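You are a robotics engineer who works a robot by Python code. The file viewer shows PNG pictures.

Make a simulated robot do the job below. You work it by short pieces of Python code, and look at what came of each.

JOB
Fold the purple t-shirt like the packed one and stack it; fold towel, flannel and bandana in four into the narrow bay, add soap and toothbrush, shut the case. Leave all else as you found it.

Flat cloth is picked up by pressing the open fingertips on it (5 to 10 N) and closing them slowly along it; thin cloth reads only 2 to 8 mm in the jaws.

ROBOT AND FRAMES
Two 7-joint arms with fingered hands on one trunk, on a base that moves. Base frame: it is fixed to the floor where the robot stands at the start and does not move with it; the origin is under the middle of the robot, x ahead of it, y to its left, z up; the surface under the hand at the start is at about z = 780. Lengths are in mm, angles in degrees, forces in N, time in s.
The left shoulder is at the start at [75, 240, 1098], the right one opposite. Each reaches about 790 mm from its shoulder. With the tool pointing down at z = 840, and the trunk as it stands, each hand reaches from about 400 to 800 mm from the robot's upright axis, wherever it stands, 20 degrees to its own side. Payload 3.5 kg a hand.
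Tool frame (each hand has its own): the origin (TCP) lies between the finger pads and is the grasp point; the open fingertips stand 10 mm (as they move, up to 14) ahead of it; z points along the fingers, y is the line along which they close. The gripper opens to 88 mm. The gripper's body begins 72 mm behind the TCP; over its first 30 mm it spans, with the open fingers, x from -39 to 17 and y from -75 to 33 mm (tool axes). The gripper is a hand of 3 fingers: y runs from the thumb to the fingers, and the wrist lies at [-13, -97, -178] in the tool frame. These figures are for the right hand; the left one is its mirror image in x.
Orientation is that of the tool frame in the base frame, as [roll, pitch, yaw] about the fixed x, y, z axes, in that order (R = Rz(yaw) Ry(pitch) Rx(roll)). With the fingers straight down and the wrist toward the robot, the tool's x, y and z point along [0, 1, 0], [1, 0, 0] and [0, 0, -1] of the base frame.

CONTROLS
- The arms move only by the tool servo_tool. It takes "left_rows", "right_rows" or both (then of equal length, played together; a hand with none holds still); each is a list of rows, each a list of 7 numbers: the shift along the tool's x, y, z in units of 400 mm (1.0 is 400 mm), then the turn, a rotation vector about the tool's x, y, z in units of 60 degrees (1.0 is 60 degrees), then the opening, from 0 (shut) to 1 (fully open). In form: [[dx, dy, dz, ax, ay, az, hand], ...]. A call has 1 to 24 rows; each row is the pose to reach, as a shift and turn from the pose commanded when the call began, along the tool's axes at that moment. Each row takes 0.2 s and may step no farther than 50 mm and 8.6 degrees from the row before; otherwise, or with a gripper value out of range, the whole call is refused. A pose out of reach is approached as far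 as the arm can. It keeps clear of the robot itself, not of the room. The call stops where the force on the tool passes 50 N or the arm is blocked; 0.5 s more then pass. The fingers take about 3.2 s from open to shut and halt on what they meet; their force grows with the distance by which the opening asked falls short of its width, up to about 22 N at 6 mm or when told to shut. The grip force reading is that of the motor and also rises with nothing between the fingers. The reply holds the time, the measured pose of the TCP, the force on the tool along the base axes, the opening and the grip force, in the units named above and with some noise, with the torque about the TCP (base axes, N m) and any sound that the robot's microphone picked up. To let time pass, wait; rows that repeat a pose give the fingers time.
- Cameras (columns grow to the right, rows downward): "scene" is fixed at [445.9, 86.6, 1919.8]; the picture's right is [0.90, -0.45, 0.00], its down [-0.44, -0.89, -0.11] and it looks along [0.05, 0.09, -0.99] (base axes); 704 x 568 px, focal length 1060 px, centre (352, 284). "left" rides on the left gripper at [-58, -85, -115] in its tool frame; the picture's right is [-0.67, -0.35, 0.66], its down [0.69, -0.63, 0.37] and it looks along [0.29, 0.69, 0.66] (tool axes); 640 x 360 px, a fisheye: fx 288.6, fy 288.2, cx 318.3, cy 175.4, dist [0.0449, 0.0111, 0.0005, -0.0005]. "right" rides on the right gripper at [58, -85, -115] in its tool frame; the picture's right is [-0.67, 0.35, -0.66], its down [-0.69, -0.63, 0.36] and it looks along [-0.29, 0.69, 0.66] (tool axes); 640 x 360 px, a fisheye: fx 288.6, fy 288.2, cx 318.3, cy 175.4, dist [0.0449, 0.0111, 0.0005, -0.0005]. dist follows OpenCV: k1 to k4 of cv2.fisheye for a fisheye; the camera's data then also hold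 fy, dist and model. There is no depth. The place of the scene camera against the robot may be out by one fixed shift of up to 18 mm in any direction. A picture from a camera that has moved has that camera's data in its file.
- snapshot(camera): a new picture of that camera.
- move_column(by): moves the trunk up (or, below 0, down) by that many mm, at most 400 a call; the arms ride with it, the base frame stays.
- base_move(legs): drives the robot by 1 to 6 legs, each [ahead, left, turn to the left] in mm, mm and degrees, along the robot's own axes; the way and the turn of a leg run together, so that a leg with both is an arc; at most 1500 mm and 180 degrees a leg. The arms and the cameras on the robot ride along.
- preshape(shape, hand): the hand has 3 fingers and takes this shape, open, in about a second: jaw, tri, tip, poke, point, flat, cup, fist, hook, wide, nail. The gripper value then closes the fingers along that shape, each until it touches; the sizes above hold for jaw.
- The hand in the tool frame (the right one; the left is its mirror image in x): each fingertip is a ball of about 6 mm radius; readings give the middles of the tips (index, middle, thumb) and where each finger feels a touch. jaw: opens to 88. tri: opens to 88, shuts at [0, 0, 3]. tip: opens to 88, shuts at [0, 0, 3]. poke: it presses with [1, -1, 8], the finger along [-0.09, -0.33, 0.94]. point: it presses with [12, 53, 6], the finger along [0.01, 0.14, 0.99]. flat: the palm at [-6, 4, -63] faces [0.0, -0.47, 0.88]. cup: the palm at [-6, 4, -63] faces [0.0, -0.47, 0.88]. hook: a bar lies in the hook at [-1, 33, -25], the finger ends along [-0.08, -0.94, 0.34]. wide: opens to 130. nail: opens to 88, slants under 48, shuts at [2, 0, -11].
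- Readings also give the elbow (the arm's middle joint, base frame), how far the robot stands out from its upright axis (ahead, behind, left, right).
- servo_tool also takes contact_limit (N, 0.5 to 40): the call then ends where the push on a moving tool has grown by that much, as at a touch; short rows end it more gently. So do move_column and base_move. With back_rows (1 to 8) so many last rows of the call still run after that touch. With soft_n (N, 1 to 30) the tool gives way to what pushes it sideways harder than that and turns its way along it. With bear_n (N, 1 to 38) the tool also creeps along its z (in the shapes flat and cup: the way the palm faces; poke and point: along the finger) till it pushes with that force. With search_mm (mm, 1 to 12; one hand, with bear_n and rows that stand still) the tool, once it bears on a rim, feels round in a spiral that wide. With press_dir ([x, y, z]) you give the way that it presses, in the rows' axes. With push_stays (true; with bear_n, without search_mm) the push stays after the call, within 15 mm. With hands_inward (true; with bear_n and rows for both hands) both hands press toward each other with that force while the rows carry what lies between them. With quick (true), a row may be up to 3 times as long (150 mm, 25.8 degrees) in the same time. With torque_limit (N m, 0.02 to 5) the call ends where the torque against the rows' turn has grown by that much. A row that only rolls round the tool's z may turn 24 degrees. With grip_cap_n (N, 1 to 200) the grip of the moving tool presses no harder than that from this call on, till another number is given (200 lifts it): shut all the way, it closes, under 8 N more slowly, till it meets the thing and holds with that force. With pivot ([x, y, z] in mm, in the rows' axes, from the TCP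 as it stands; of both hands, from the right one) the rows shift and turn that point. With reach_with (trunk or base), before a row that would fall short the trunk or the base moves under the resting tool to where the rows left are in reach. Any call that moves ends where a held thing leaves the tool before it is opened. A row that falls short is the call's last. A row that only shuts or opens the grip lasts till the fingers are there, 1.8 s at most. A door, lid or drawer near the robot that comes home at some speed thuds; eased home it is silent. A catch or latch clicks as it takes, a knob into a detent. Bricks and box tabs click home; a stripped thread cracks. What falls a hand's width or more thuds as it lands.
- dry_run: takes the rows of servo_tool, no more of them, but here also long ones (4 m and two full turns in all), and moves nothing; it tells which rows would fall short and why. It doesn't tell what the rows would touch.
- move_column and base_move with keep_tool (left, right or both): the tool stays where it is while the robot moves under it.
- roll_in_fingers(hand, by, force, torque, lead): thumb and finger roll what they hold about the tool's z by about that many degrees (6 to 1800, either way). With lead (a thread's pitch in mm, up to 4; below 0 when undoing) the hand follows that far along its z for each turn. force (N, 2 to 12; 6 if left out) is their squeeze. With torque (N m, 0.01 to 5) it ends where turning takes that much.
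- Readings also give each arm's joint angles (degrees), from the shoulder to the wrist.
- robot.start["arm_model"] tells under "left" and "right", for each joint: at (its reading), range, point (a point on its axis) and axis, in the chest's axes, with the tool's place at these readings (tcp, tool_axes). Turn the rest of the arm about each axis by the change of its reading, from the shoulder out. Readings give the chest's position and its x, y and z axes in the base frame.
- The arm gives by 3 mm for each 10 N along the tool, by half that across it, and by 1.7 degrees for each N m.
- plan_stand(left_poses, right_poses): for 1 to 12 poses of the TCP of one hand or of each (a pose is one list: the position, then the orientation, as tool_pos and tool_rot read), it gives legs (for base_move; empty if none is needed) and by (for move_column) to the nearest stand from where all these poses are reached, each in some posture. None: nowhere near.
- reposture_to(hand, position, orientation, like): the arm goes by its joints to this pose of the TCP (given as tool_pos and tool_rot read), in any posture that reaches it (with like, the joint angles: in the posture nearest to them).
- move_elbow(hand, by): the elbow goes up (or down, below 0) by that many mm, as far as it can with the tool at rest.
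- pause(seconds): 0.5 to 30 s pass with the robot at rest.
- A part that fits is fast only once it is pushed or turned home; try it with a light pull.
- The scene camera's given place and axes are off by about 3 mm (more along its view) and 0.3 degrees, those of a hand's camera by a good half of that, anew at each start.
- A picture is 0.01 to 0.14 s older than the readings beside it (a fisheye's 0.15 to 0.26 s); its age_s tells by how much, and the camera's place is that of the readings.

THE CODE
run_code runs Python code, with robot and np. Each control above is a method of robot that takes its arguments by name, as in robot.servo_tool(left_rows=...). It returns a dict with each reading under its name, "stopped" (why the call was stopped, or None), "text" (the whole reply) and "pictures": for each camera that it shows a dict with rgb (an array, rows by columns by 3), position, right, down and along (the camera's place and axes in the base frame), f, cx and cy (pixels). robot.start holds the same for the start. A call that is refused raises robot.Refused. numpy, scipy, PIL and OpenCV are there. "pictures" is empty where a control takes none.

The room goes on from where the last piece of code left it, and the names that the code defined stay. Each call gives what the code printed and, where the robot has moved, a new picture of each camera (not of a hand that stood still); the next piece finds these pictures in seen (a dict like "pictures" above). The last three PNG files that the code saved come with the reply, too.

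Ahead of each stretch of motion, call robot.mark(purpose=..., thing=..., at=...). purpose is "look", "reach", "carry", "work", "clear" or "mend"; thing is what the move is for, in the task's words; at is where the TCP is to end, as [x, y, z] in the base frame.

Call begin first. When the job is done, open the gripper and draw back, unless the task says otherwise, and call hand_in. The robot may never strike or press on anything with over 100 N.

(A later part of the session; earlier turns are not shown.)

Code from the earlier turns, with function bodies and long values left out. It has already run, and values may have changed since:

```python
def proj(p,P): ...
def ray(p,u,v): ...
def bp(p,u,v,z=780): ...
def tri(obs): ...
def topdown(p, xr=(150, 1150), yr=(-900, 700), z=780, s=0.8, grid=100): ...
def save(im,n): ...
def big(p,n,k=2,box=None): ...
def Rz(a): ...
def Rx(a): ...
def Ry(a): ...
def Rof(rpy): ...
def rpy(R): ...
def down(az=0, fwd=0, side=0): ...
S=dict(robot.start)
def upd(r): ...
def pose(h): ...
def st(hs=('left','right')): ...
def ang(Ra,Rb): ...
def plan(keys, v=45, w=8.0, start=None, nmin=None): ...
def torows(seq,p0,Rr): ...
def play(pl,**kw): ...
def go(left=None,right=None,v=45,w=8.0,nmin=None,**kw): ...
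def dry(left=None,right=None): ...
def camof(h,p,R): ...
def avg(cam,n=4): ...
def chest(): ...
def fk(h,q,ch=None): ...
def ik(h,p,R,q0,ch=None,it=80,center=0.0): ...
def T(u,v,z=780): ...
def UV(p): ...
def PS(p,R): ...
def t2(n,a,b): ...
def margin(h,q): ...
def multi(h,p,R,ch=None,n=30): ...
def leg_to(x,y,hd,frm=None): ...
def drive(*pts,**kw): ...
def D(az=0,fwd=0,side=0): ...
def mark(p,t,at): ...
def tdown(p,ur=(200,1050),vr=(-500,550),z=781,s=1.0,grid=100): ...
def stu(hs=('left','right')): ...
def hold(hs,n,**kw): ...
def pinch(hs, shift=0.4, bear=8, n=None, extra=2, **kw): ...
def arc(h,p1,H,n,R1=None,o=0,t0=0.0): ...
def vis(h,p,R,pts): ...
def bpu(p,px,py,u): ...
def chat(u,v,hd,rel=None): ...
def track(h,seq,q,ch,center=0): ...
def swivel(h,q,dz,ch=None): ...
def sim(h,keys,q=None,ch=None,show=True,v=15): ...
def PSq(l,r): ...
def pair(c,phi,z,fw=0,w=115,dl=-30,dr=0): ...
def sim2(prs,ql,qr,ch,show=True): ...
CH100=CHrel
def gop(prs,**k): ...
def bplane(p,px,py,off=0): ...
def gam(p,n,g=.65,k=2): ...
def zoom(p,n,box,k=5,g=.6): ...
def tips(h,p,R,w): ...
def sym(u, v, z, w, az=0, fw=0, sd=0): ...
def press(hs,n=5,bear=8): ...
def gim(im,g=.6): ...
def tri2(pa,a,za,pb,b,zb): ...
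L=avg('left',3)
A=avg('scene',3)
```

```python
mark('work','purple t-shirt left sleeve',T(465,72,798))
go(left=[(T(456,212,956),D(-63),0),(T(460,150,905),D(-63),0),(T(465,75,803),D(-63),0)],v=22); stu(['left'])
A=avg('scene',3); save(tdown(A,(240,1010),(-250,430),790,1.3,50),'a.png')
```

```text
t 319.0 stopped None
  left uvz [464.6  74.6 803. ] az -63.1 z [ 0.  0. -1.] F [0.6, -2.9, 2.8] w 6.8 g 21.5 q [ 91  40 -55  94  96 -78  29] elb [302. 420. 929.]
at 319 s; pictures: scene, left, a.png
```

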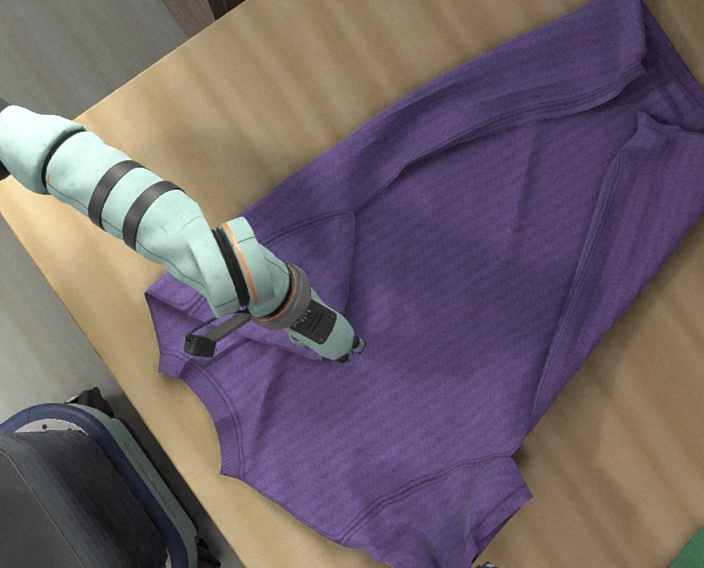

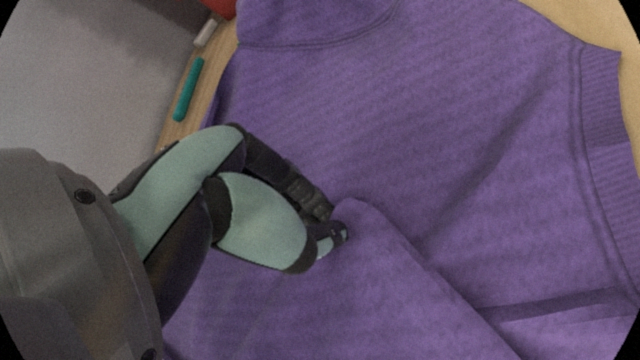

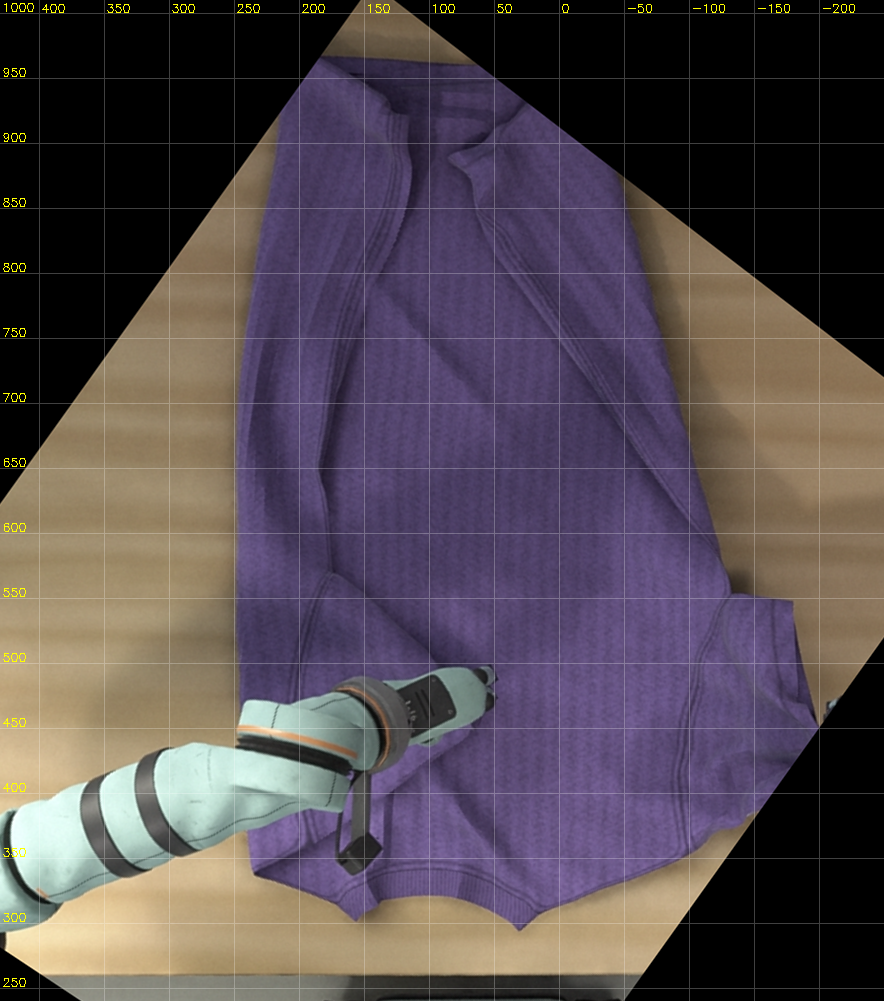

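```python
mark('work','purple t-shirt left sleeve',T(465,62,798))
go(left=[(T(465,62,798),D(-63),0)],v=15)
mark('clear','purple t-shirt left sleeve',T(450,350,900))
go(left=[(T(465,62,799),D(-63),.28)],nmin=[4])
go(left=[(T(465,66,850),D(-63),.35),(T(455,200,900),D(-48),.38),(T(450,350,905),D(-25),.38)],
   right=[(T(440,-195,905),D(0),0),(T(448,-140,958),D(2),0),(T(460,-40,990),D(8),0)],v=[30,35,35]); stu()
A=avg('scene',3); save(tdown(A,(240,1010),(-250,430),790,1.3,50),'a.png')
```

```text
t 324.6 stopped None
  left uvz [449.7 351.2 903.8] az -24.8 z [ 0. -0. -1.] F [-2.5, -2.5, 2.4] w 32.3 g 0.1 q [ 84  88 -43 114 109 -80  49] elb [ 160.  597. 1022.]
  right uvz [460.1 -38.4 989.9] az 8.1 z [-0. -0. -1.] F [1.6, -0.5, 0.7] w 2.0 g 22.1 q [ 111   67  -53  108  114 -112   95] elb [ 256. -309. 1063.]
at 325 s; pictures: scene, right, left, a.png
```

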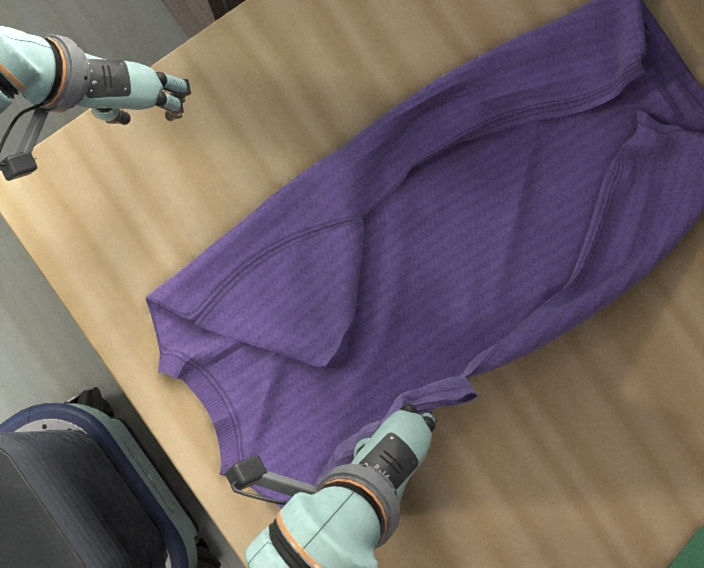

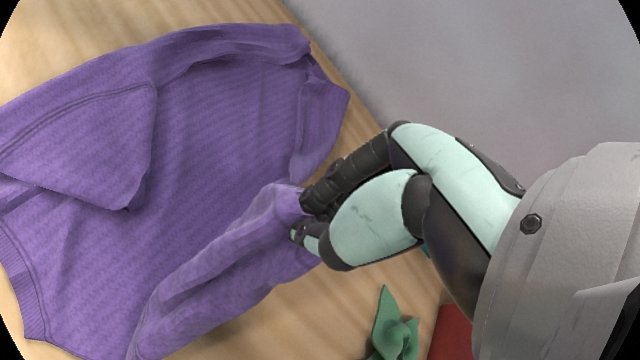

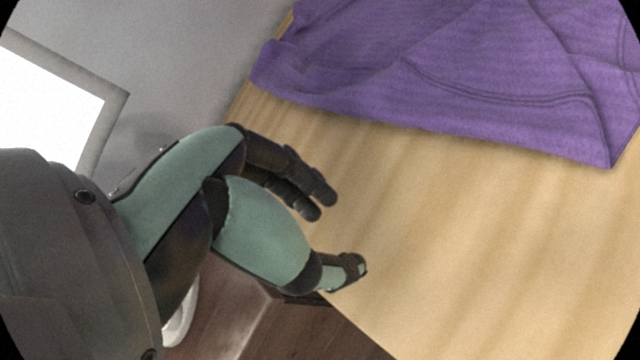

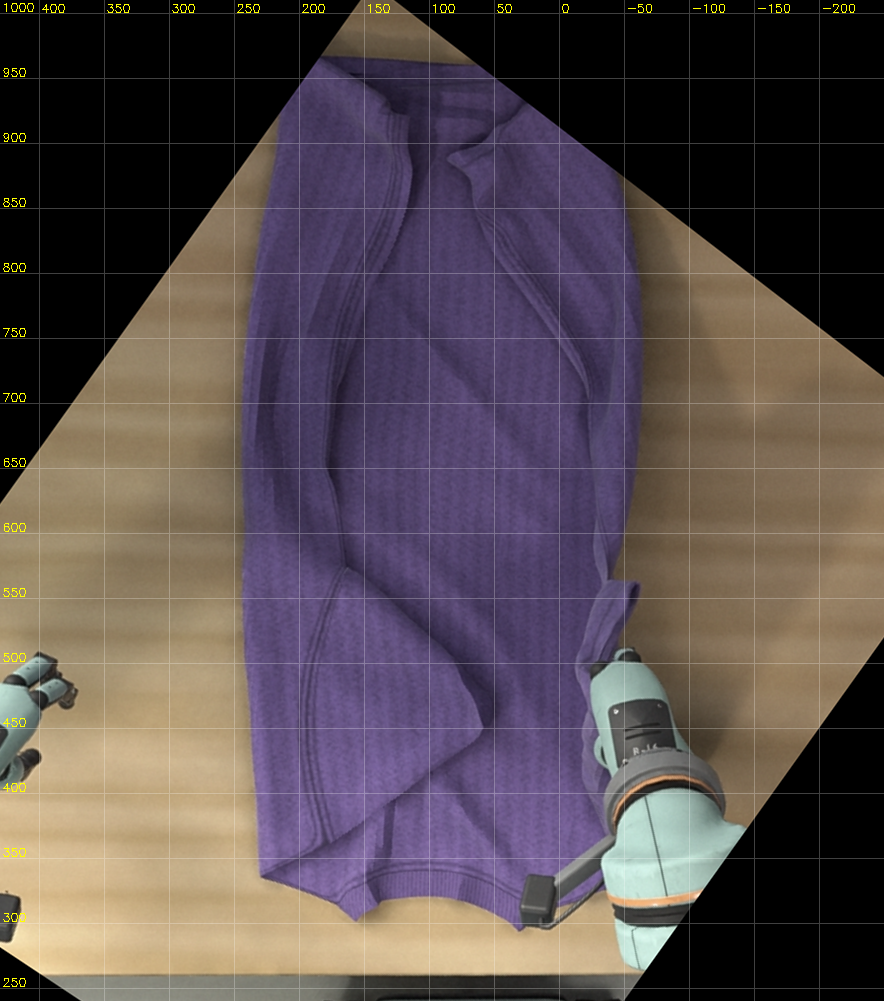

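```python
mark('work','purple t-shirt right sleeve',T(465,175,812))
go(right=[(T(461,10,975),D(12),0),(T(463,90,905),D(18),0),(T(465,172,818),D(25),0)],v=25); stu(['right'])
A=avg('scene',3); save(tdown(A,(240,1010),(-250,430),790,1.3,50),'a.png')
```

```text
t 328.5 stopped None
  right uvz [465.5 171.7 818.2] az 24.9 z [-0.  0. -1.] F [2.2, -0.8, 0.7] w 2.0 g 22.3 q [101  32 -63  96  81 -95  88] elb [ 321. -161.  957.]
at 329 s; pictures: scene, right, a.png
```

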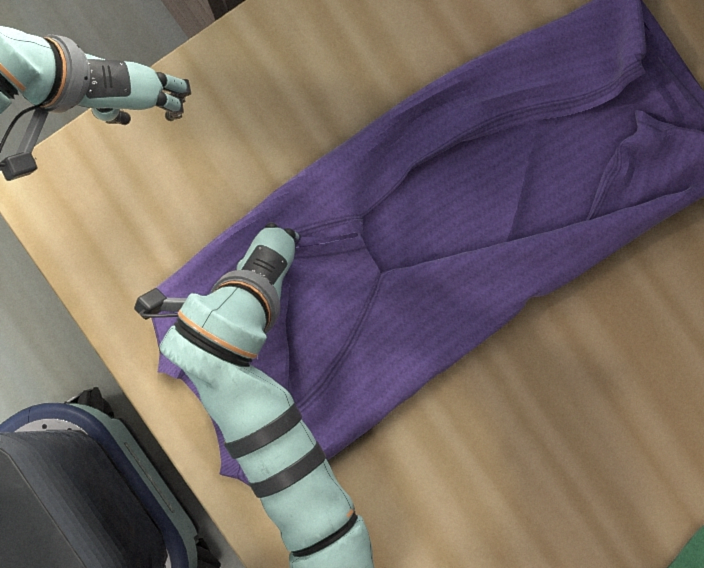

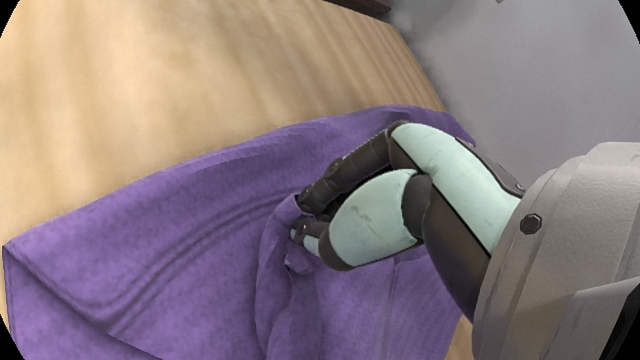

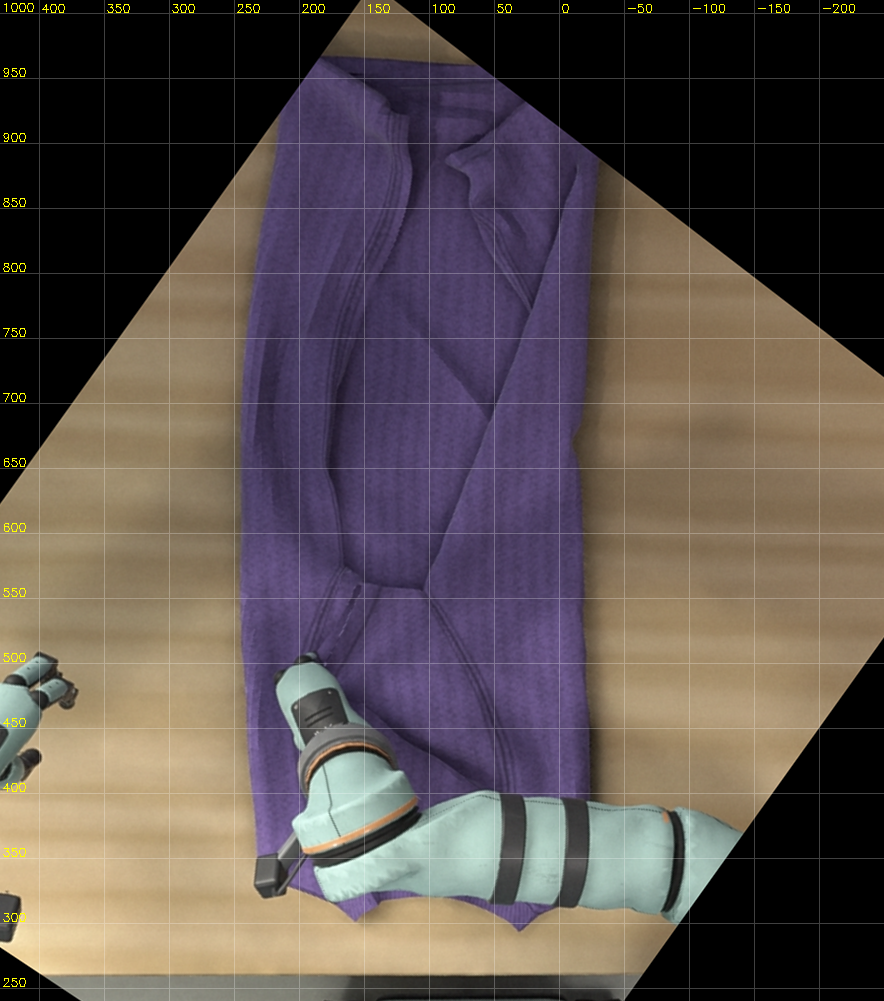

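```python
ch=chat(122,97,0,CH100)
for az,fw in((0,0),(10,0),(10,15)):
    print(az,fw)
    c0=chat(-121,97,0,CH100)
    l,r=sym(600,95,900,108,az,fw)
    ql=sim('left',[l+(.4,)],ch=c0,show=False); qr=sim('right',[r+(.4,)],ch=c0,show=False)
    ks=[sym(940,95,850,108,az,fw),sym(940,95,793,108,az,fw),sym(650,100,1070,108,az,fw)]
    ql=sim('left',[k[0]+(.4,) for k in ks],q=ql,ch=ch); qr=sim('right',[k[1]+(.4,) for k in ks],q=qr,ch=ch)
    c2=chat(-190,100,0,CH100)
    ks=[sym(345,105,802,108,az,fw),sym(400,105,800,100,az,fw),sym(290,105,800,100,az,fw)]
    ql=sim('left',[k[0]+(.4,) for k in ks],q=ql,ch=c2); qr=sim('right',[k[1]+(.4,) for k in ks],q=qr,ch=c2)
print({k:v for k,v in S.items() if 'stand' in k or 'chest' in k})
```

```text
0 0
  left [940. 203. 850.] q [115.  15. -60.   6.  85. -67.  35.] err 6 elb [ 558.  286. 1008.] minz 1001 wr [ 836.  217. 1025.]
  left [940. 203. 793.] q [110.  14. -71.   6.  92. -60.  35.] err 6 elb [558. 285. 980.] minz 980 wr [837. 217. 968.]
  left [ 650.  208. 1070.] q [ 145.   15.    8.    5.   69. -158.   82.] err 138 elb [ 484.  244. 1184.] minz 989 wr [ 719.  165. 1329.]
  right [940. -13. 850.] q [113.  19. -59.  11.  84. -69.  38.] err 3 elb [ 557.  -78. 1011.] minz 996 wr [ 840.  -26. 1027.]
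  right [940. -13. 793.] q [109.  18. -67.  11.  87. -62.  37.] err 2 elb [558. -78. 981.] minz 981 wr [840. -26. 970.]
  right [ 650.   -8. 1070.] q [ 145.   15.   -0.    5.   78. -159.   83.] err 138 elb [ 484.  -43. 1184.] minz 991 wr [ 719.   36. 1330.]
  left [345. 213. 802.] q [ 114.    4.    4.    5.   40. -120.   61.] err 192 elb [ 229.  227. 1014.] minz 1014 wr [ 500.  131. 1001.]
  left [400. 205. 800.] q [ 113.    5.    3.    5.   36. -109.   54.] err 153 elb [ 232.  235. 1015.] minz 1014 wr [ 506.  148. 1003.]
  left [290. 205. 800.] q [ 114.   -2.    5.    5.   41. -131.   73.] err 226 elb [ 218.  200. 1007.] minz 1007 wr [477.  77. 988.]
  right [345.  -3. 802.] q [ 114.    3.   -2.    5.   46. -120.   62.] err 191 elb [ 228.  -16. 1013.] minz 1013 wr [ 497.   84. 1001.]
  right [400.   5. 800.] q [ 114.    5.   -2.    5.   40. -109.   55.] err 153 elb [ 231.  -25. 1014.] minz 1013 wr [ 504.   66. 1003.]
  right [290.   5. 800.] q [ 114.   -3.   -3.    5.   48. -131.   74.] err 225 elb [ 215.   12. 1006.] minz 1006 wr [473. 138. 988.]
10 0
  left [940. 203. 850.] q [114.  17. -57.   6.  89. -66.  21.] err 7 elb [ 560.  296. 1006.] minz 996 wr [ 839.  233. 1025.]
  left [940. 203. 793.] q [109.  16. -68.   5.  98. -59.  19.] err 7 elb [559. 296. 979.] minz 979 wr [840. 233. 968.]
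  left [ 650.  208. 1070.] q [ 144.   17.    7.    5.   74. -155.   70.] err 139 elb [ 487.  255. 1185.] minz 990 wr [ 725.  186. 1331.]
  right [940. -13. 850.] q [113.  19. -56.   9.  88. -67.  22.] err 3 elb [ 560.  -92. 1009.] minz 991 wr [ 842.  -43. 1026.]
  right [940. -13. 793.] q [108.  19. -66.  11.  94. -60.  22.] err 3 elb [559. -87. 981.] minz 981 wr [843. -43. 970.]
  right [ 650.   -8. 1070.] q [ 144.   17.    0.    5.   81. -155.   71.] err 139 elb [ 488.  -54. 1184.] minz 991 wr [ 725.   15. 1331.]
  left [345. 213. 802.] q [ 113.    7.    4.    5.   48. -118.   45.] err 193 elb [ 235.  244. 1015.] minz 1015 wr [ 511.  164. 1004.]
  left [400. 205. 800.] q [ 113.    8.    4.    5.   43. -107.   38.] err 154 elb [ 237.  250. 1015.] minz 1015 wr [ 515.  177. 1004.]
  left [290. 205. 800.] q [ 113.    2.    5.    5.   49. -127.   56.] err 228 elb [ 226.  218. 1010.] minz 1010 wr [493. 114. 993.]
  right [345.  -3. 802.] q [ 113.    6.   -2.    5.   53. -118.   46.] err 193 elb [ 234.  -33. 1014.] minz 1015 wr [ 509.   50. 1004.]
  right [400.   5. 800.] q [ 113.    8.   -2.    5.   48. -107.   40.] err 154 elb [ 236.  -40. 1015.] minz 1015 wr [ 513.   36. 1004.]
  right [290.   5. 800.] q [ 114.    1.   -2.    5.   54. -127.   57.] err 227 elb [ 224.   -6. 1009.] minz 1009 wr [490. 102. 993.]
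10 15
  left [940. 203. 850.] q [100.  34. -56.  51.  65. -62.  49.] err 0 elb [557. 376. 966.] minz 966 wr [804. 232. 998.]
  left [940. 203. 793.] q [ 95.  32. -58.  50.  59. -55.  50.] err 0 elb [554. 374. 939.] minz 939 wr [804. 232. 941.]
  left [ 650.  208. 1070.] q [ 121.   67.  -51.  119.  112. -116.  105.] err 0 elb [ 483.  501. 1108.] minz 941 wr [ 514.  237. 1217.]
  right [940. -13. 850.] q [ 99.  36. -56.  53.  65. -62.  49.] err 0 elb [ 557. -186.  966.] minz 966 wr [804. -42. 998.]
  right [940. -13. 793.] q [ 95.  34. -58.  51.  60. -55.  50.] err 0 elb [ 554. -184.  938.] minz 938 wr [804. -42. 941.]
  right [ 650.   -8. 1070.] q [ 122.   67.  -52.  119.  113. -116.  105.] err 0 elb [ 484. -302. 1109.] minz 940 wr [ 514.  -38. 1217.]
  left [345. 213. 802.] q [  84.   62.  -64.  134.   62. -102.  112.] err 0 elb [177. 528. 946.] minz 947 wr [208. 242. 950.]
  left [400. 205. 800.] q [ 85.  59. -63. 122.  59. -93. 102.] err 0 elb [189. 512. 943.] minz 943 wr [264. 234. 948.]
  left [290. 205. 800.] q [  34.  -20.   -9.  141.   20. -126.   32.] err 2 elb [ -1. 217. 708.] minz 708 wr [156. 233. 948.]
  right [345.  -3. 802.] q [  85.   62.  -65.  134.   62. -103.  113.] err 0 elb [ 182. -318.  949.] minz 949 wr [209. -32. 950.]
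  right [400.   5. 800.] q [ 86.  58. -64. 122.  59. -93. 104.] err 0 elb [ 194. -303.  946.] minz 946 wr [264. -24. 948.]
  right [290.   5. 800.] q [  34.  -20.  -11.  141.   19. -126.   32.] err 1 elb [ -2. -12. 708.] minz 708 wr [155. -24. 948.]
{'stands out': [630.0, 260.0, 560.0, 320.0], 'chest position': [-54.5, 92.5, 985.3], 'chest axes': [[0.9194, 0.152, -0.3628], [-0.1636, 0.9865, -0.0013], [0.3577, 0.0606, 0.9319]]}
at 329 s; pictures: none, as the robot has not moved
```

```python
mark('work','purple t-shirt right sleeve',T(466,174,803))
go(right=[(T(466,174,803),D(25),0)],v=15)
go(right=[(T(466,174,804),D(25),.25)],nmin=[4])
mark('reach','purple t-shirt hem',T(860,95,900))
l,r=sym(610,95,905,110,10,8)
go(right=[(T(468,170,855),D(25),.33),(T(530,80,900),D(18),.36),r+(.38,)],left=[(T(470,335,905),D(-22),.38),(T(540,270,905),D(-15),.38),l+(.38,)],v=35); 
drive((122,97,0)); stu()
A=avg('scene',3); save(tdown(A,(240,1010),(-250,430),790,1.3,50),'a.png')
L=avg('left',3); Rr=avg('right',3)
save(gim(tdown(L,(780,1020),(-100,300),786,2.5,20),.8),'b.png'); save(gim(tdown(Rr,(780,1020),(-100,300),786,2.5,20),.8),'c.png')
```

```text
base uv [121.  100.9] 0.1 None
t 336.3 stopped None
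  left uvz [853.8 202.8 902.9] az -10.3 z [ 0.13  0.02 -0.99] F [-0.3, -2.1, 3.4] w 32.3 g 0.0 q [103  48 -56  80  82 -87  69] elb [545. 438. 997.]
  right uvz [853.3 -16.  903.4] az 10.1 z [ 0.14  0.02 -0.99] F [1.9, -0.8, 1.6] w 31.6 g 0.2 q [100  49 -53  81  81 -88  68] elb [ 543. -248.  989.]
at 336 s; pictures: scene, right, left, a.png, b.png, c.png
```

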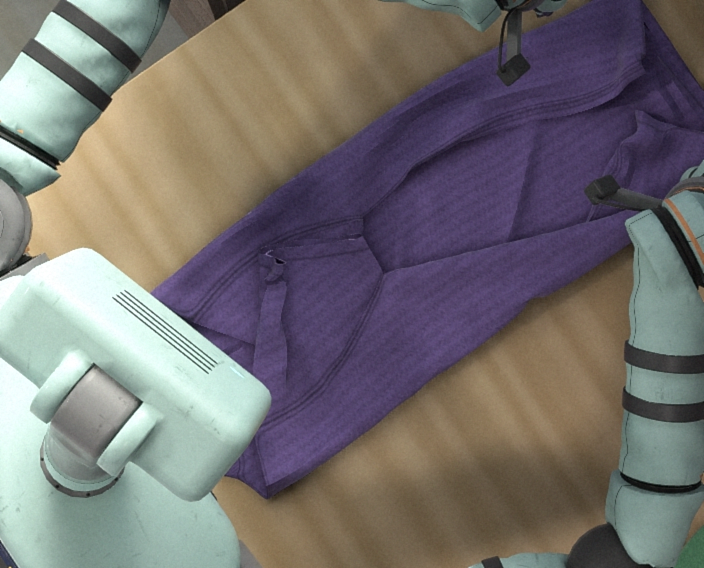

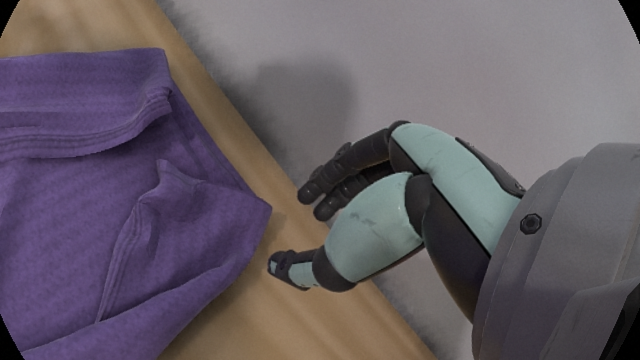

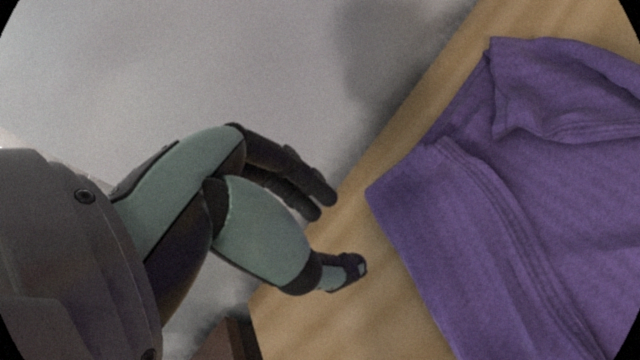

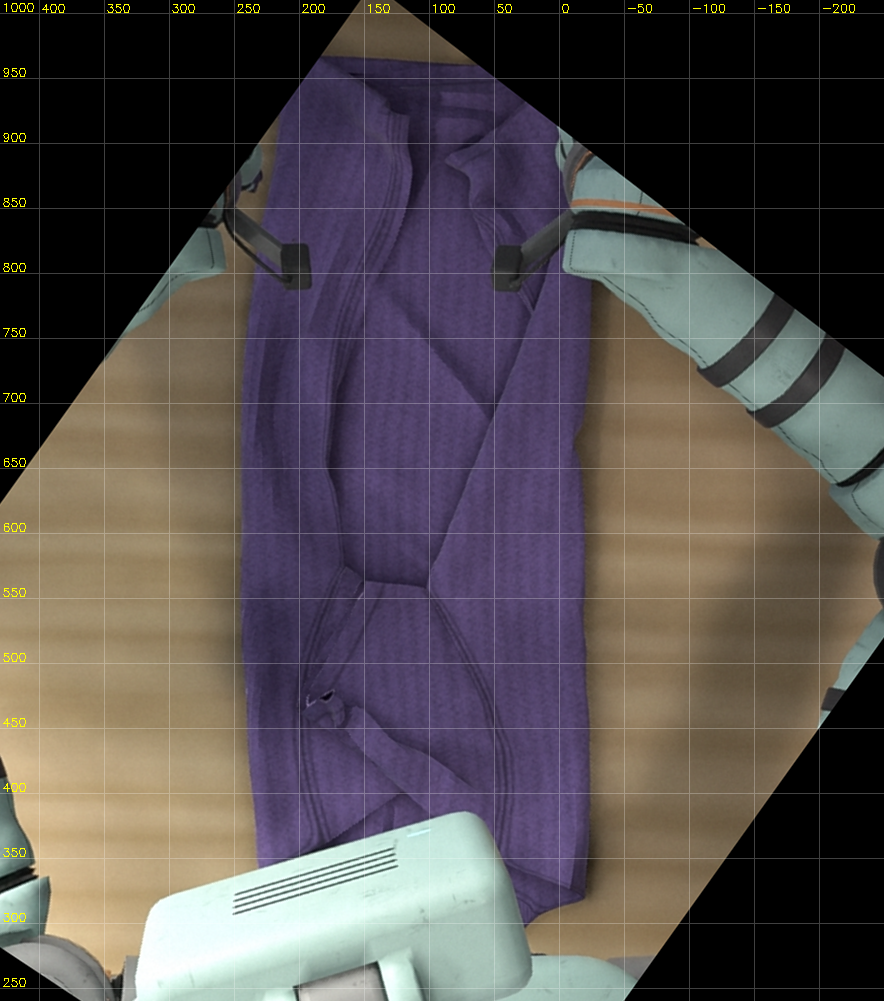

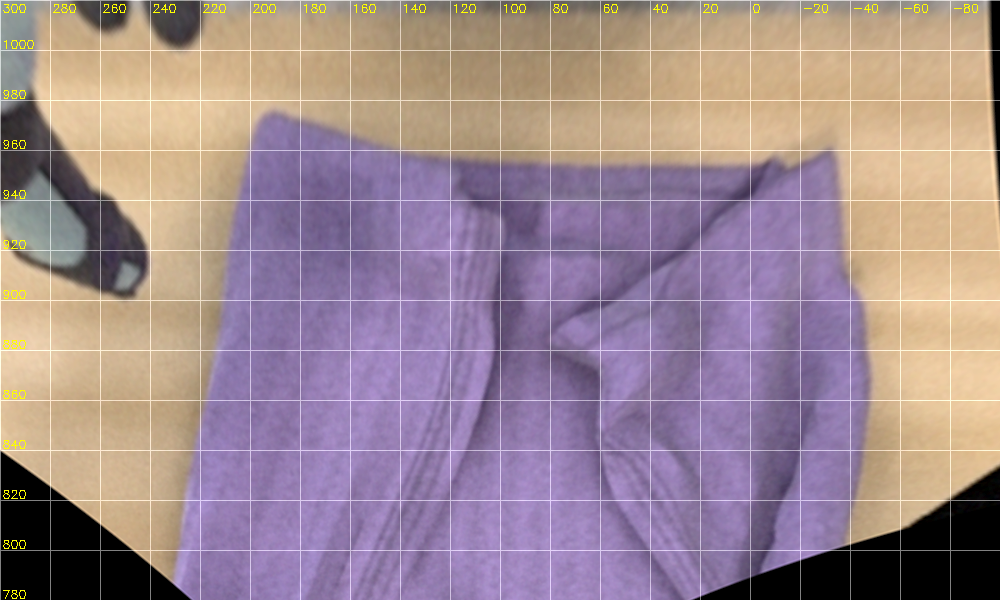

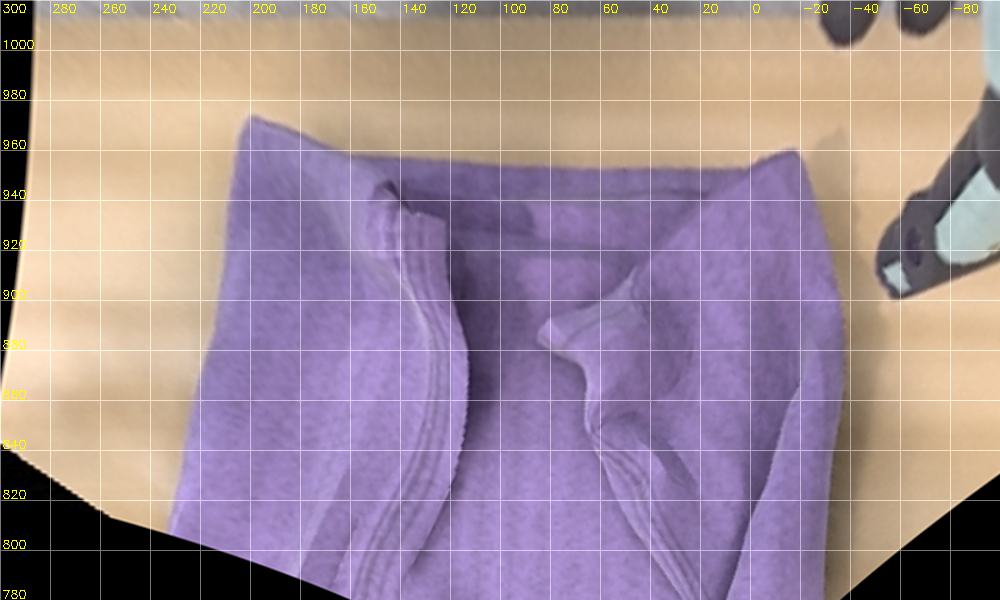

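```python
for fw in (0,3,5):
    l,r=sym(0,0,0,0,8,fw)
    print(fw)
    ql=sim('left',[(T(932,188,830),l[1],.38),(T(932,188,793),l[1],.38),(T(938,188,793),l[1],.38),(T(900,192,850),l[1],.38),(T(660,205,1040),l[1],0)])
    qr=sim('right',[(T(922,-12,830),r[1],.38),(T(922,-12,793),r[1],.38),(T(650,5,1040),r[1],0)])
```

```text
0
  left [932. 188. 830.] q [108.  24. -56.  27.  81. -71.  39.] err 0 elb [567. 309. 986.] minz 981 wr [ 837.  214. 1008.]
  left [932. 188. 793.] q [105.  22. -57.  26.  79. -67.  38.] err 0 elb [566. 308. 968.] minz 968 wr [838. 214. 971.]
  left [938. 188. 793.] q [109.  16. -56.  11.  82. -62.  28.] err 1 elb [562. 271. 980.] minz 980 wr [843. 214. 971.]
  left [900. 192. 850.] q [116.  14. -26.   5.  61. -76.  27.] err 26 elb [ 557.  259. 1027.] minz 993 wr [ 840.  211. 1037.]
  left [ 660.  205. 1040.] q [ 142.   16.    7.    5.   70. -151.   69.] err 147 elb [ 502.  248. 1167.] minz 1033 wr [ 746.  174. 1298.]
  right [922. -12. 830.] q [103.  31. -54.  41.  80. -76.  45.] err 0 elb [ 568. -155.  973.] minz 972 wr [ 828.  -38. 1008.]
  right [922. -12. 793.] q [100.  30. -55.  41.  77. -72.  45.] err 0 elb [ 566. -156.  954.] minz 955 wr [828. -38. 971.]
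  right [ 650.    5. 1040.] q [ 124.   63.  -57.  110.  126. -120.  108.] err 0 elb [ 502. -282. 1110.] minz 955 wr [ 556.  -21. 1218.]
3
  left [932. 188. 830.] q [105.  27. -57.  36.  78. -70.  45.] err 0 elb [567. 331. 977.] minz 976 wr [ 828.  214. 1003.]
  left [932. 188. 793.] q [102.  26. -58.  36.  75. -66.  44.] err 0 elb [566. 331. 959.] minz 959 wr [828. 214. 966.]
  left [938. 188. 793.] q [104.  24. -57.  30.  76. -64.  40.] err 0 elb [566. 317. 962.] minz 963 wr [834. 214. 966.]
  left [900. 192. 850.] q [103.  36. -57.  56.  79. -79.  57.] err 0 elb [564. 380. 977.] minz 963 wr [ 796.  218. 1023.]
  left [ 660.  205. 1040.] q [ 123.   66.  -57.  112.  121. -116.  104.] err 0 elb [ 494.  491. 1107.] minz 979 wr [ 556.  231. 1212.]
  right [922. -12. 830.] q [101.  33. -54.  47.  76. -74.  49.] err 0 elb [ 566. -170.  966.] minz 966 wr [ 819.  -38. 1003.]
  right [922. -12. 793.] q [ 98.  32. -55.  47.  74. -70.  48.] err 0 elb [ 564. -170.  948.] minz 948 wr [818. -38. 966.]
  right [ 650.    5. 1040.] q [ 124.   64.  -56.  113.  123. -119.  109.] err 0 elb [ 501. -285. 1108.] minz 949 wr [ 547.  -21. 1212.]
5
  left [932. 188. 830.] q [104.  29. -57.  41.  75. -69.  47.] err 0 elb [567. 343. 973.] minz 973 wr [823. 214. 999.]
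  left [932. 188. 793.] q [101.  28. -58.  41.  73. -65.  47.] err 0 elb [566. 342. 954.] minz 954 wr [822. 214. 962.]
  left [938. 188. 793.] q [102.  26. -58.  36.  73. -63.  44.] err 0 elb [566. 330. 957.] minz 957 wr [829. 214. 962.]
  left [900. 192. 850.] q [102.  37. -57.  59.  76. -78.  59.] err 0 elb [562. 387. 974.] minz 959 wr [ 790.  218. 1019.]
  left [ 660.  205. 1040.] q [ 123.   66.  -56.  113.  119. -116.  105.] err 0 elb [ 494.  493. 1105.] minz 977 wr [ 550.  231. 1209.]
  right [922. -12. 830.] q [100.  34. -54.  51.  74. -73.  51.] err 0 elb [ 564. -178.  962.] minz 962 wr [813. -38. 999.]
  right [922. -12. 793.] q [ 97.  34. -56.  50.  71. -69.  51.] err 0 elb [ 562. -178.  944.] minz 944 wr [813. -38. 962.]
  right [ 650.    5. 1040.] q [ 123.   64.  -56.  114.  121. -119.  110.] err 0 elb [ 501. -287. 1106.] minz 946 wr [ 541.  -21. 1209.]
at 336 s; pictures: none, as the robot has not moved
```

```python
l,r=sym(0,0,0,0,8,3); RL,RR=l[1],r[1]
mark('reach','purple t-shirt hem',T(927,88,793))
go(left=[(T(925,190,835),RL,.38),(T(932,188,798),RL,.38)],right=[(T(916,-12,835),RR,.38),(T(922,-12,798),RR,.38)],v=[35,20])
press(['left','right'],6,8); stu()
pinch(['left','right'],0.2); stu()
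mark('work','purple t-shirt half fold',T(785,95,932))
go(left=[(T(915,189,822),RL,0),(T(790,195,932),RL,0)],right=[(T(905,-11,822),RR,0),(T(780,-5,932),RR,0)],v=[15,28]); stu()
```

```text
t 339.9 stopped None
  left uvz [931.  187.8 793.6] az -8.1 z [ 0.05  0.01 -1.  ] F [-0.7, -0.3, 5.0] w 32.6 g 0.1 q [102  26 -57  37  74 -67  45] elb [562. 334. 959.]
  right uvz [921.7 -11.8 794.1] az 8.0 z [ 0.05  0.01 -1.  ] F [1.2, -0.4, 7.4] w 33.7 g 0.1 q [ 98  33 -54  48  73 -71  49] elb [ 560. -172.  949.]
t 344.4 stopped None
  left uvz [938.8 187.1 790.5] az -8.0 z [ 0.05  0.   -1.  ] F [-3.2, -2.9, 5.1] w 3.7 g 22.2 q [103  23 -56  30  75 -64  40] elb [562. 315. 962.]
  right uvz [928.4 -10.2 792.1] az 8.0 z [ 0.05  0.01 -1.  ] F [-1.2, 0.7, 8.9] w 5.8 g 21.8 q [ 99  31 -54  43  73 -69  46] elb [ 562. -161.  950.]
t 347.4 stopped None
  left uvz [788.8 194.3 930.7] az -8.0 z [ 0.05  0.01 -1.  ] F [0.2, -3.9, 2.3] w 1.4 g 21.8 q [ 106   52  -55   92   94 -103   84] elb [ 538.  452. 1017.]
  right uvz [779.9  -5.6 929.3] az 8.0 z [ 0.05  0.   -1.  ] F [1.9, -0.5, 1.0] w 5.8 g 21.5 q [ 102   53  -51   96   94 -105   86] elb [ 535. -264. 1006.]
at 347 s; pictures: scene, right, left
```

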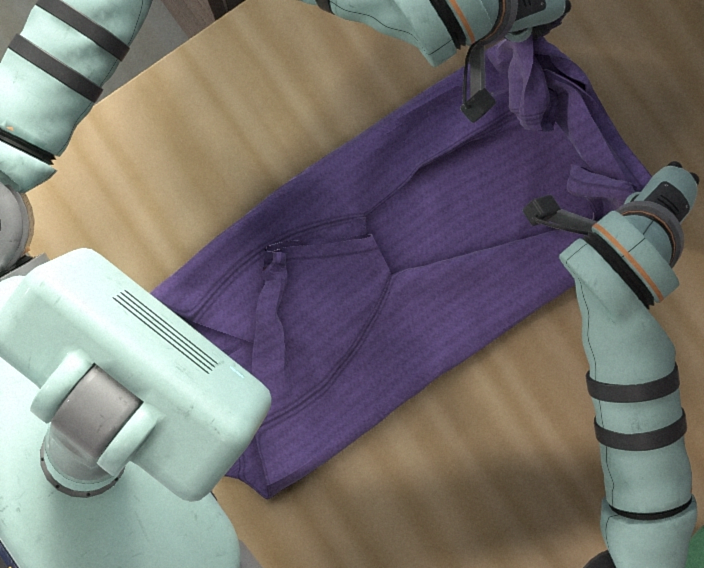

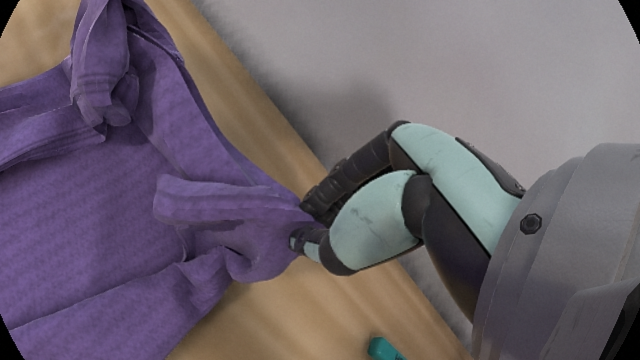

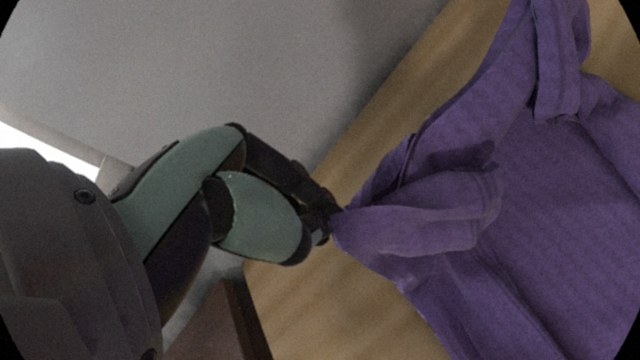

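```python
mark('work','purple t-shirt half fold',T(490,105,930))
drive((-172,111,0)); stu()
A=avg('scene',3); save(tdown(A,(240,1010),(-250,430),790,1.3,50),'a.png')
```

```text
base uv [-177.3  110.1] 0.5 None
t 350.2 stopped None
  left uvz [490.7 205.3 930.8] az -7.9 z [ 0.05  0.01 -1.  ] F [-1.2, -0.7, 1.0] w 1.4 g 22.5 q [ 106   52  -55   92   94 -102   84] elb [ 239.  462. 1017.]
  right uvz [482.5   5.6 928.4] az 8.2 z [ 0.05  0.01 -1.  ] F [0.6, 1.0, 1.1] w 5.8 g 22.0 q [ 102   53  -51   96   94 -105   86] elb [ 238. -254. 1006.]
at 350 s; pictures: scene, right, left, a.png
```

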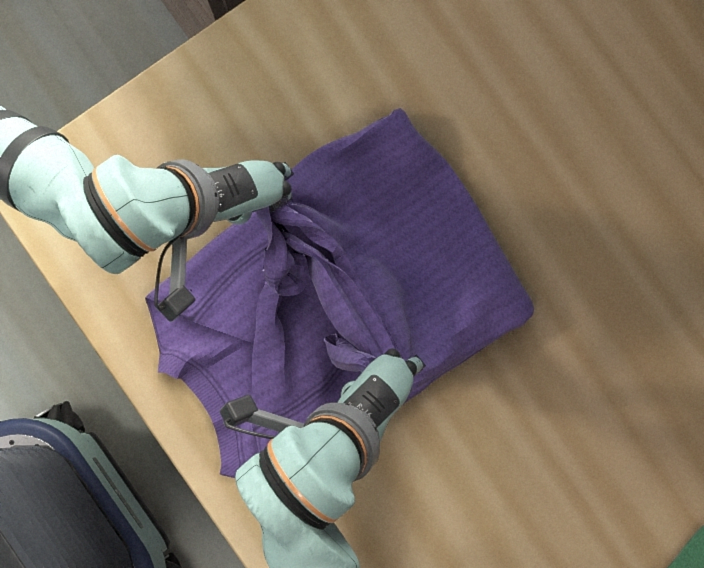

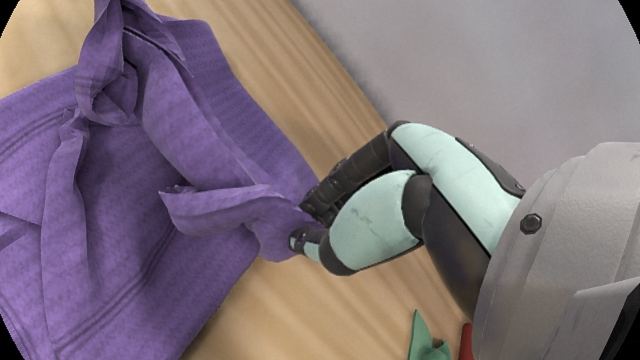

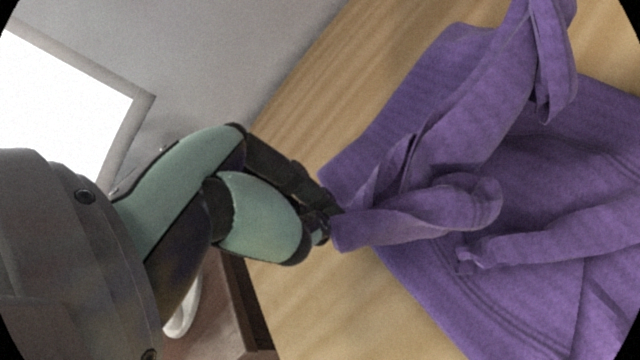

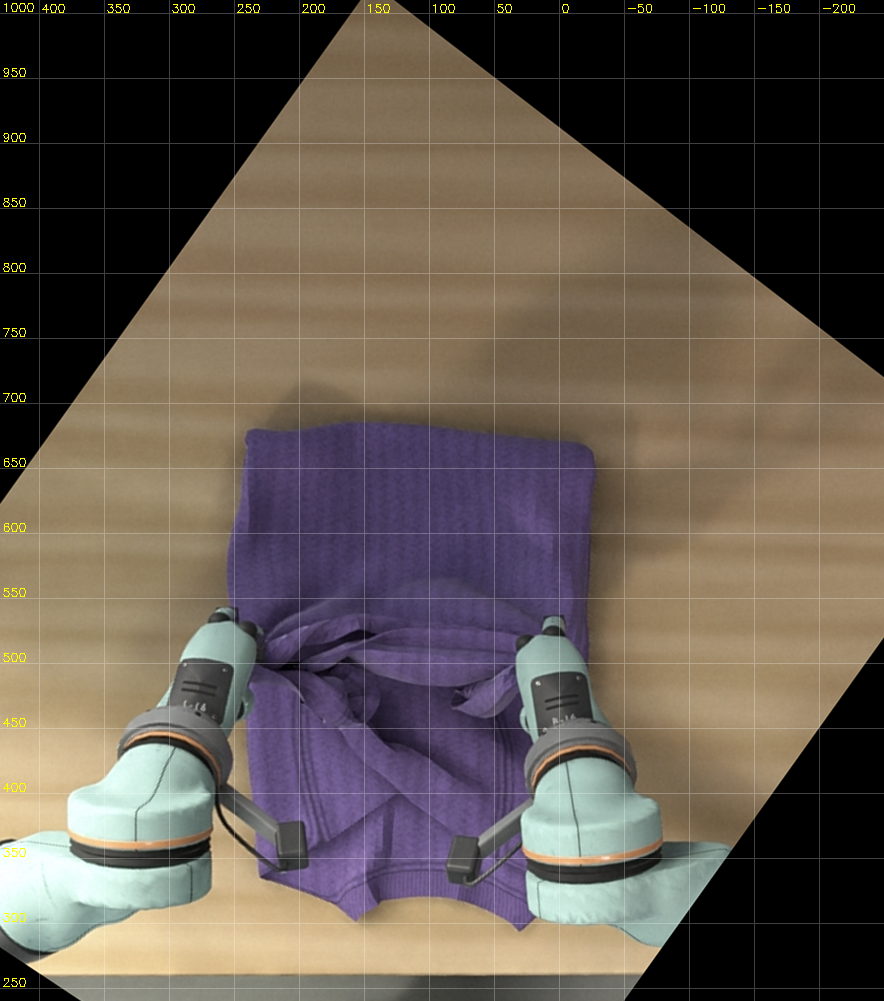

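```python
mark('work','purple t-shirt half fold',T(345,106,812))
go(left=[(T(440,217,905),RL,0),(T(348,220,815),RL,0)],right=[(T(432,-5,905),RR,0),(T(340,-8,815),RR,0)],v=22); stu()
A=avg('scene',3); save(tdown(A,(240,760),(-150,350),790,2,50),'a.png')
```

```text
t 352.8 stopped None
  left uvz [347.4 220.7 815.3] az -7.9 z [ 0.05  0.01 -1.  ] F [0.7, 0.7, 1.8] w 1.4 g 22.4 q [  92   64  -62  132   84 -105  113] elb [200. 530. 975.]
  right uvz [339.8  -7.8 815.4] az 8.2 z [ 0.05  0.01 -1.  ] F [1.3, 0.9, 1.5] w 5.8 g 21.9 q [  88   64  -58  134   85 -107  114] elb [ 197. -318.  966.]
at 353 s; pictures: scene, right, left, a.png
```

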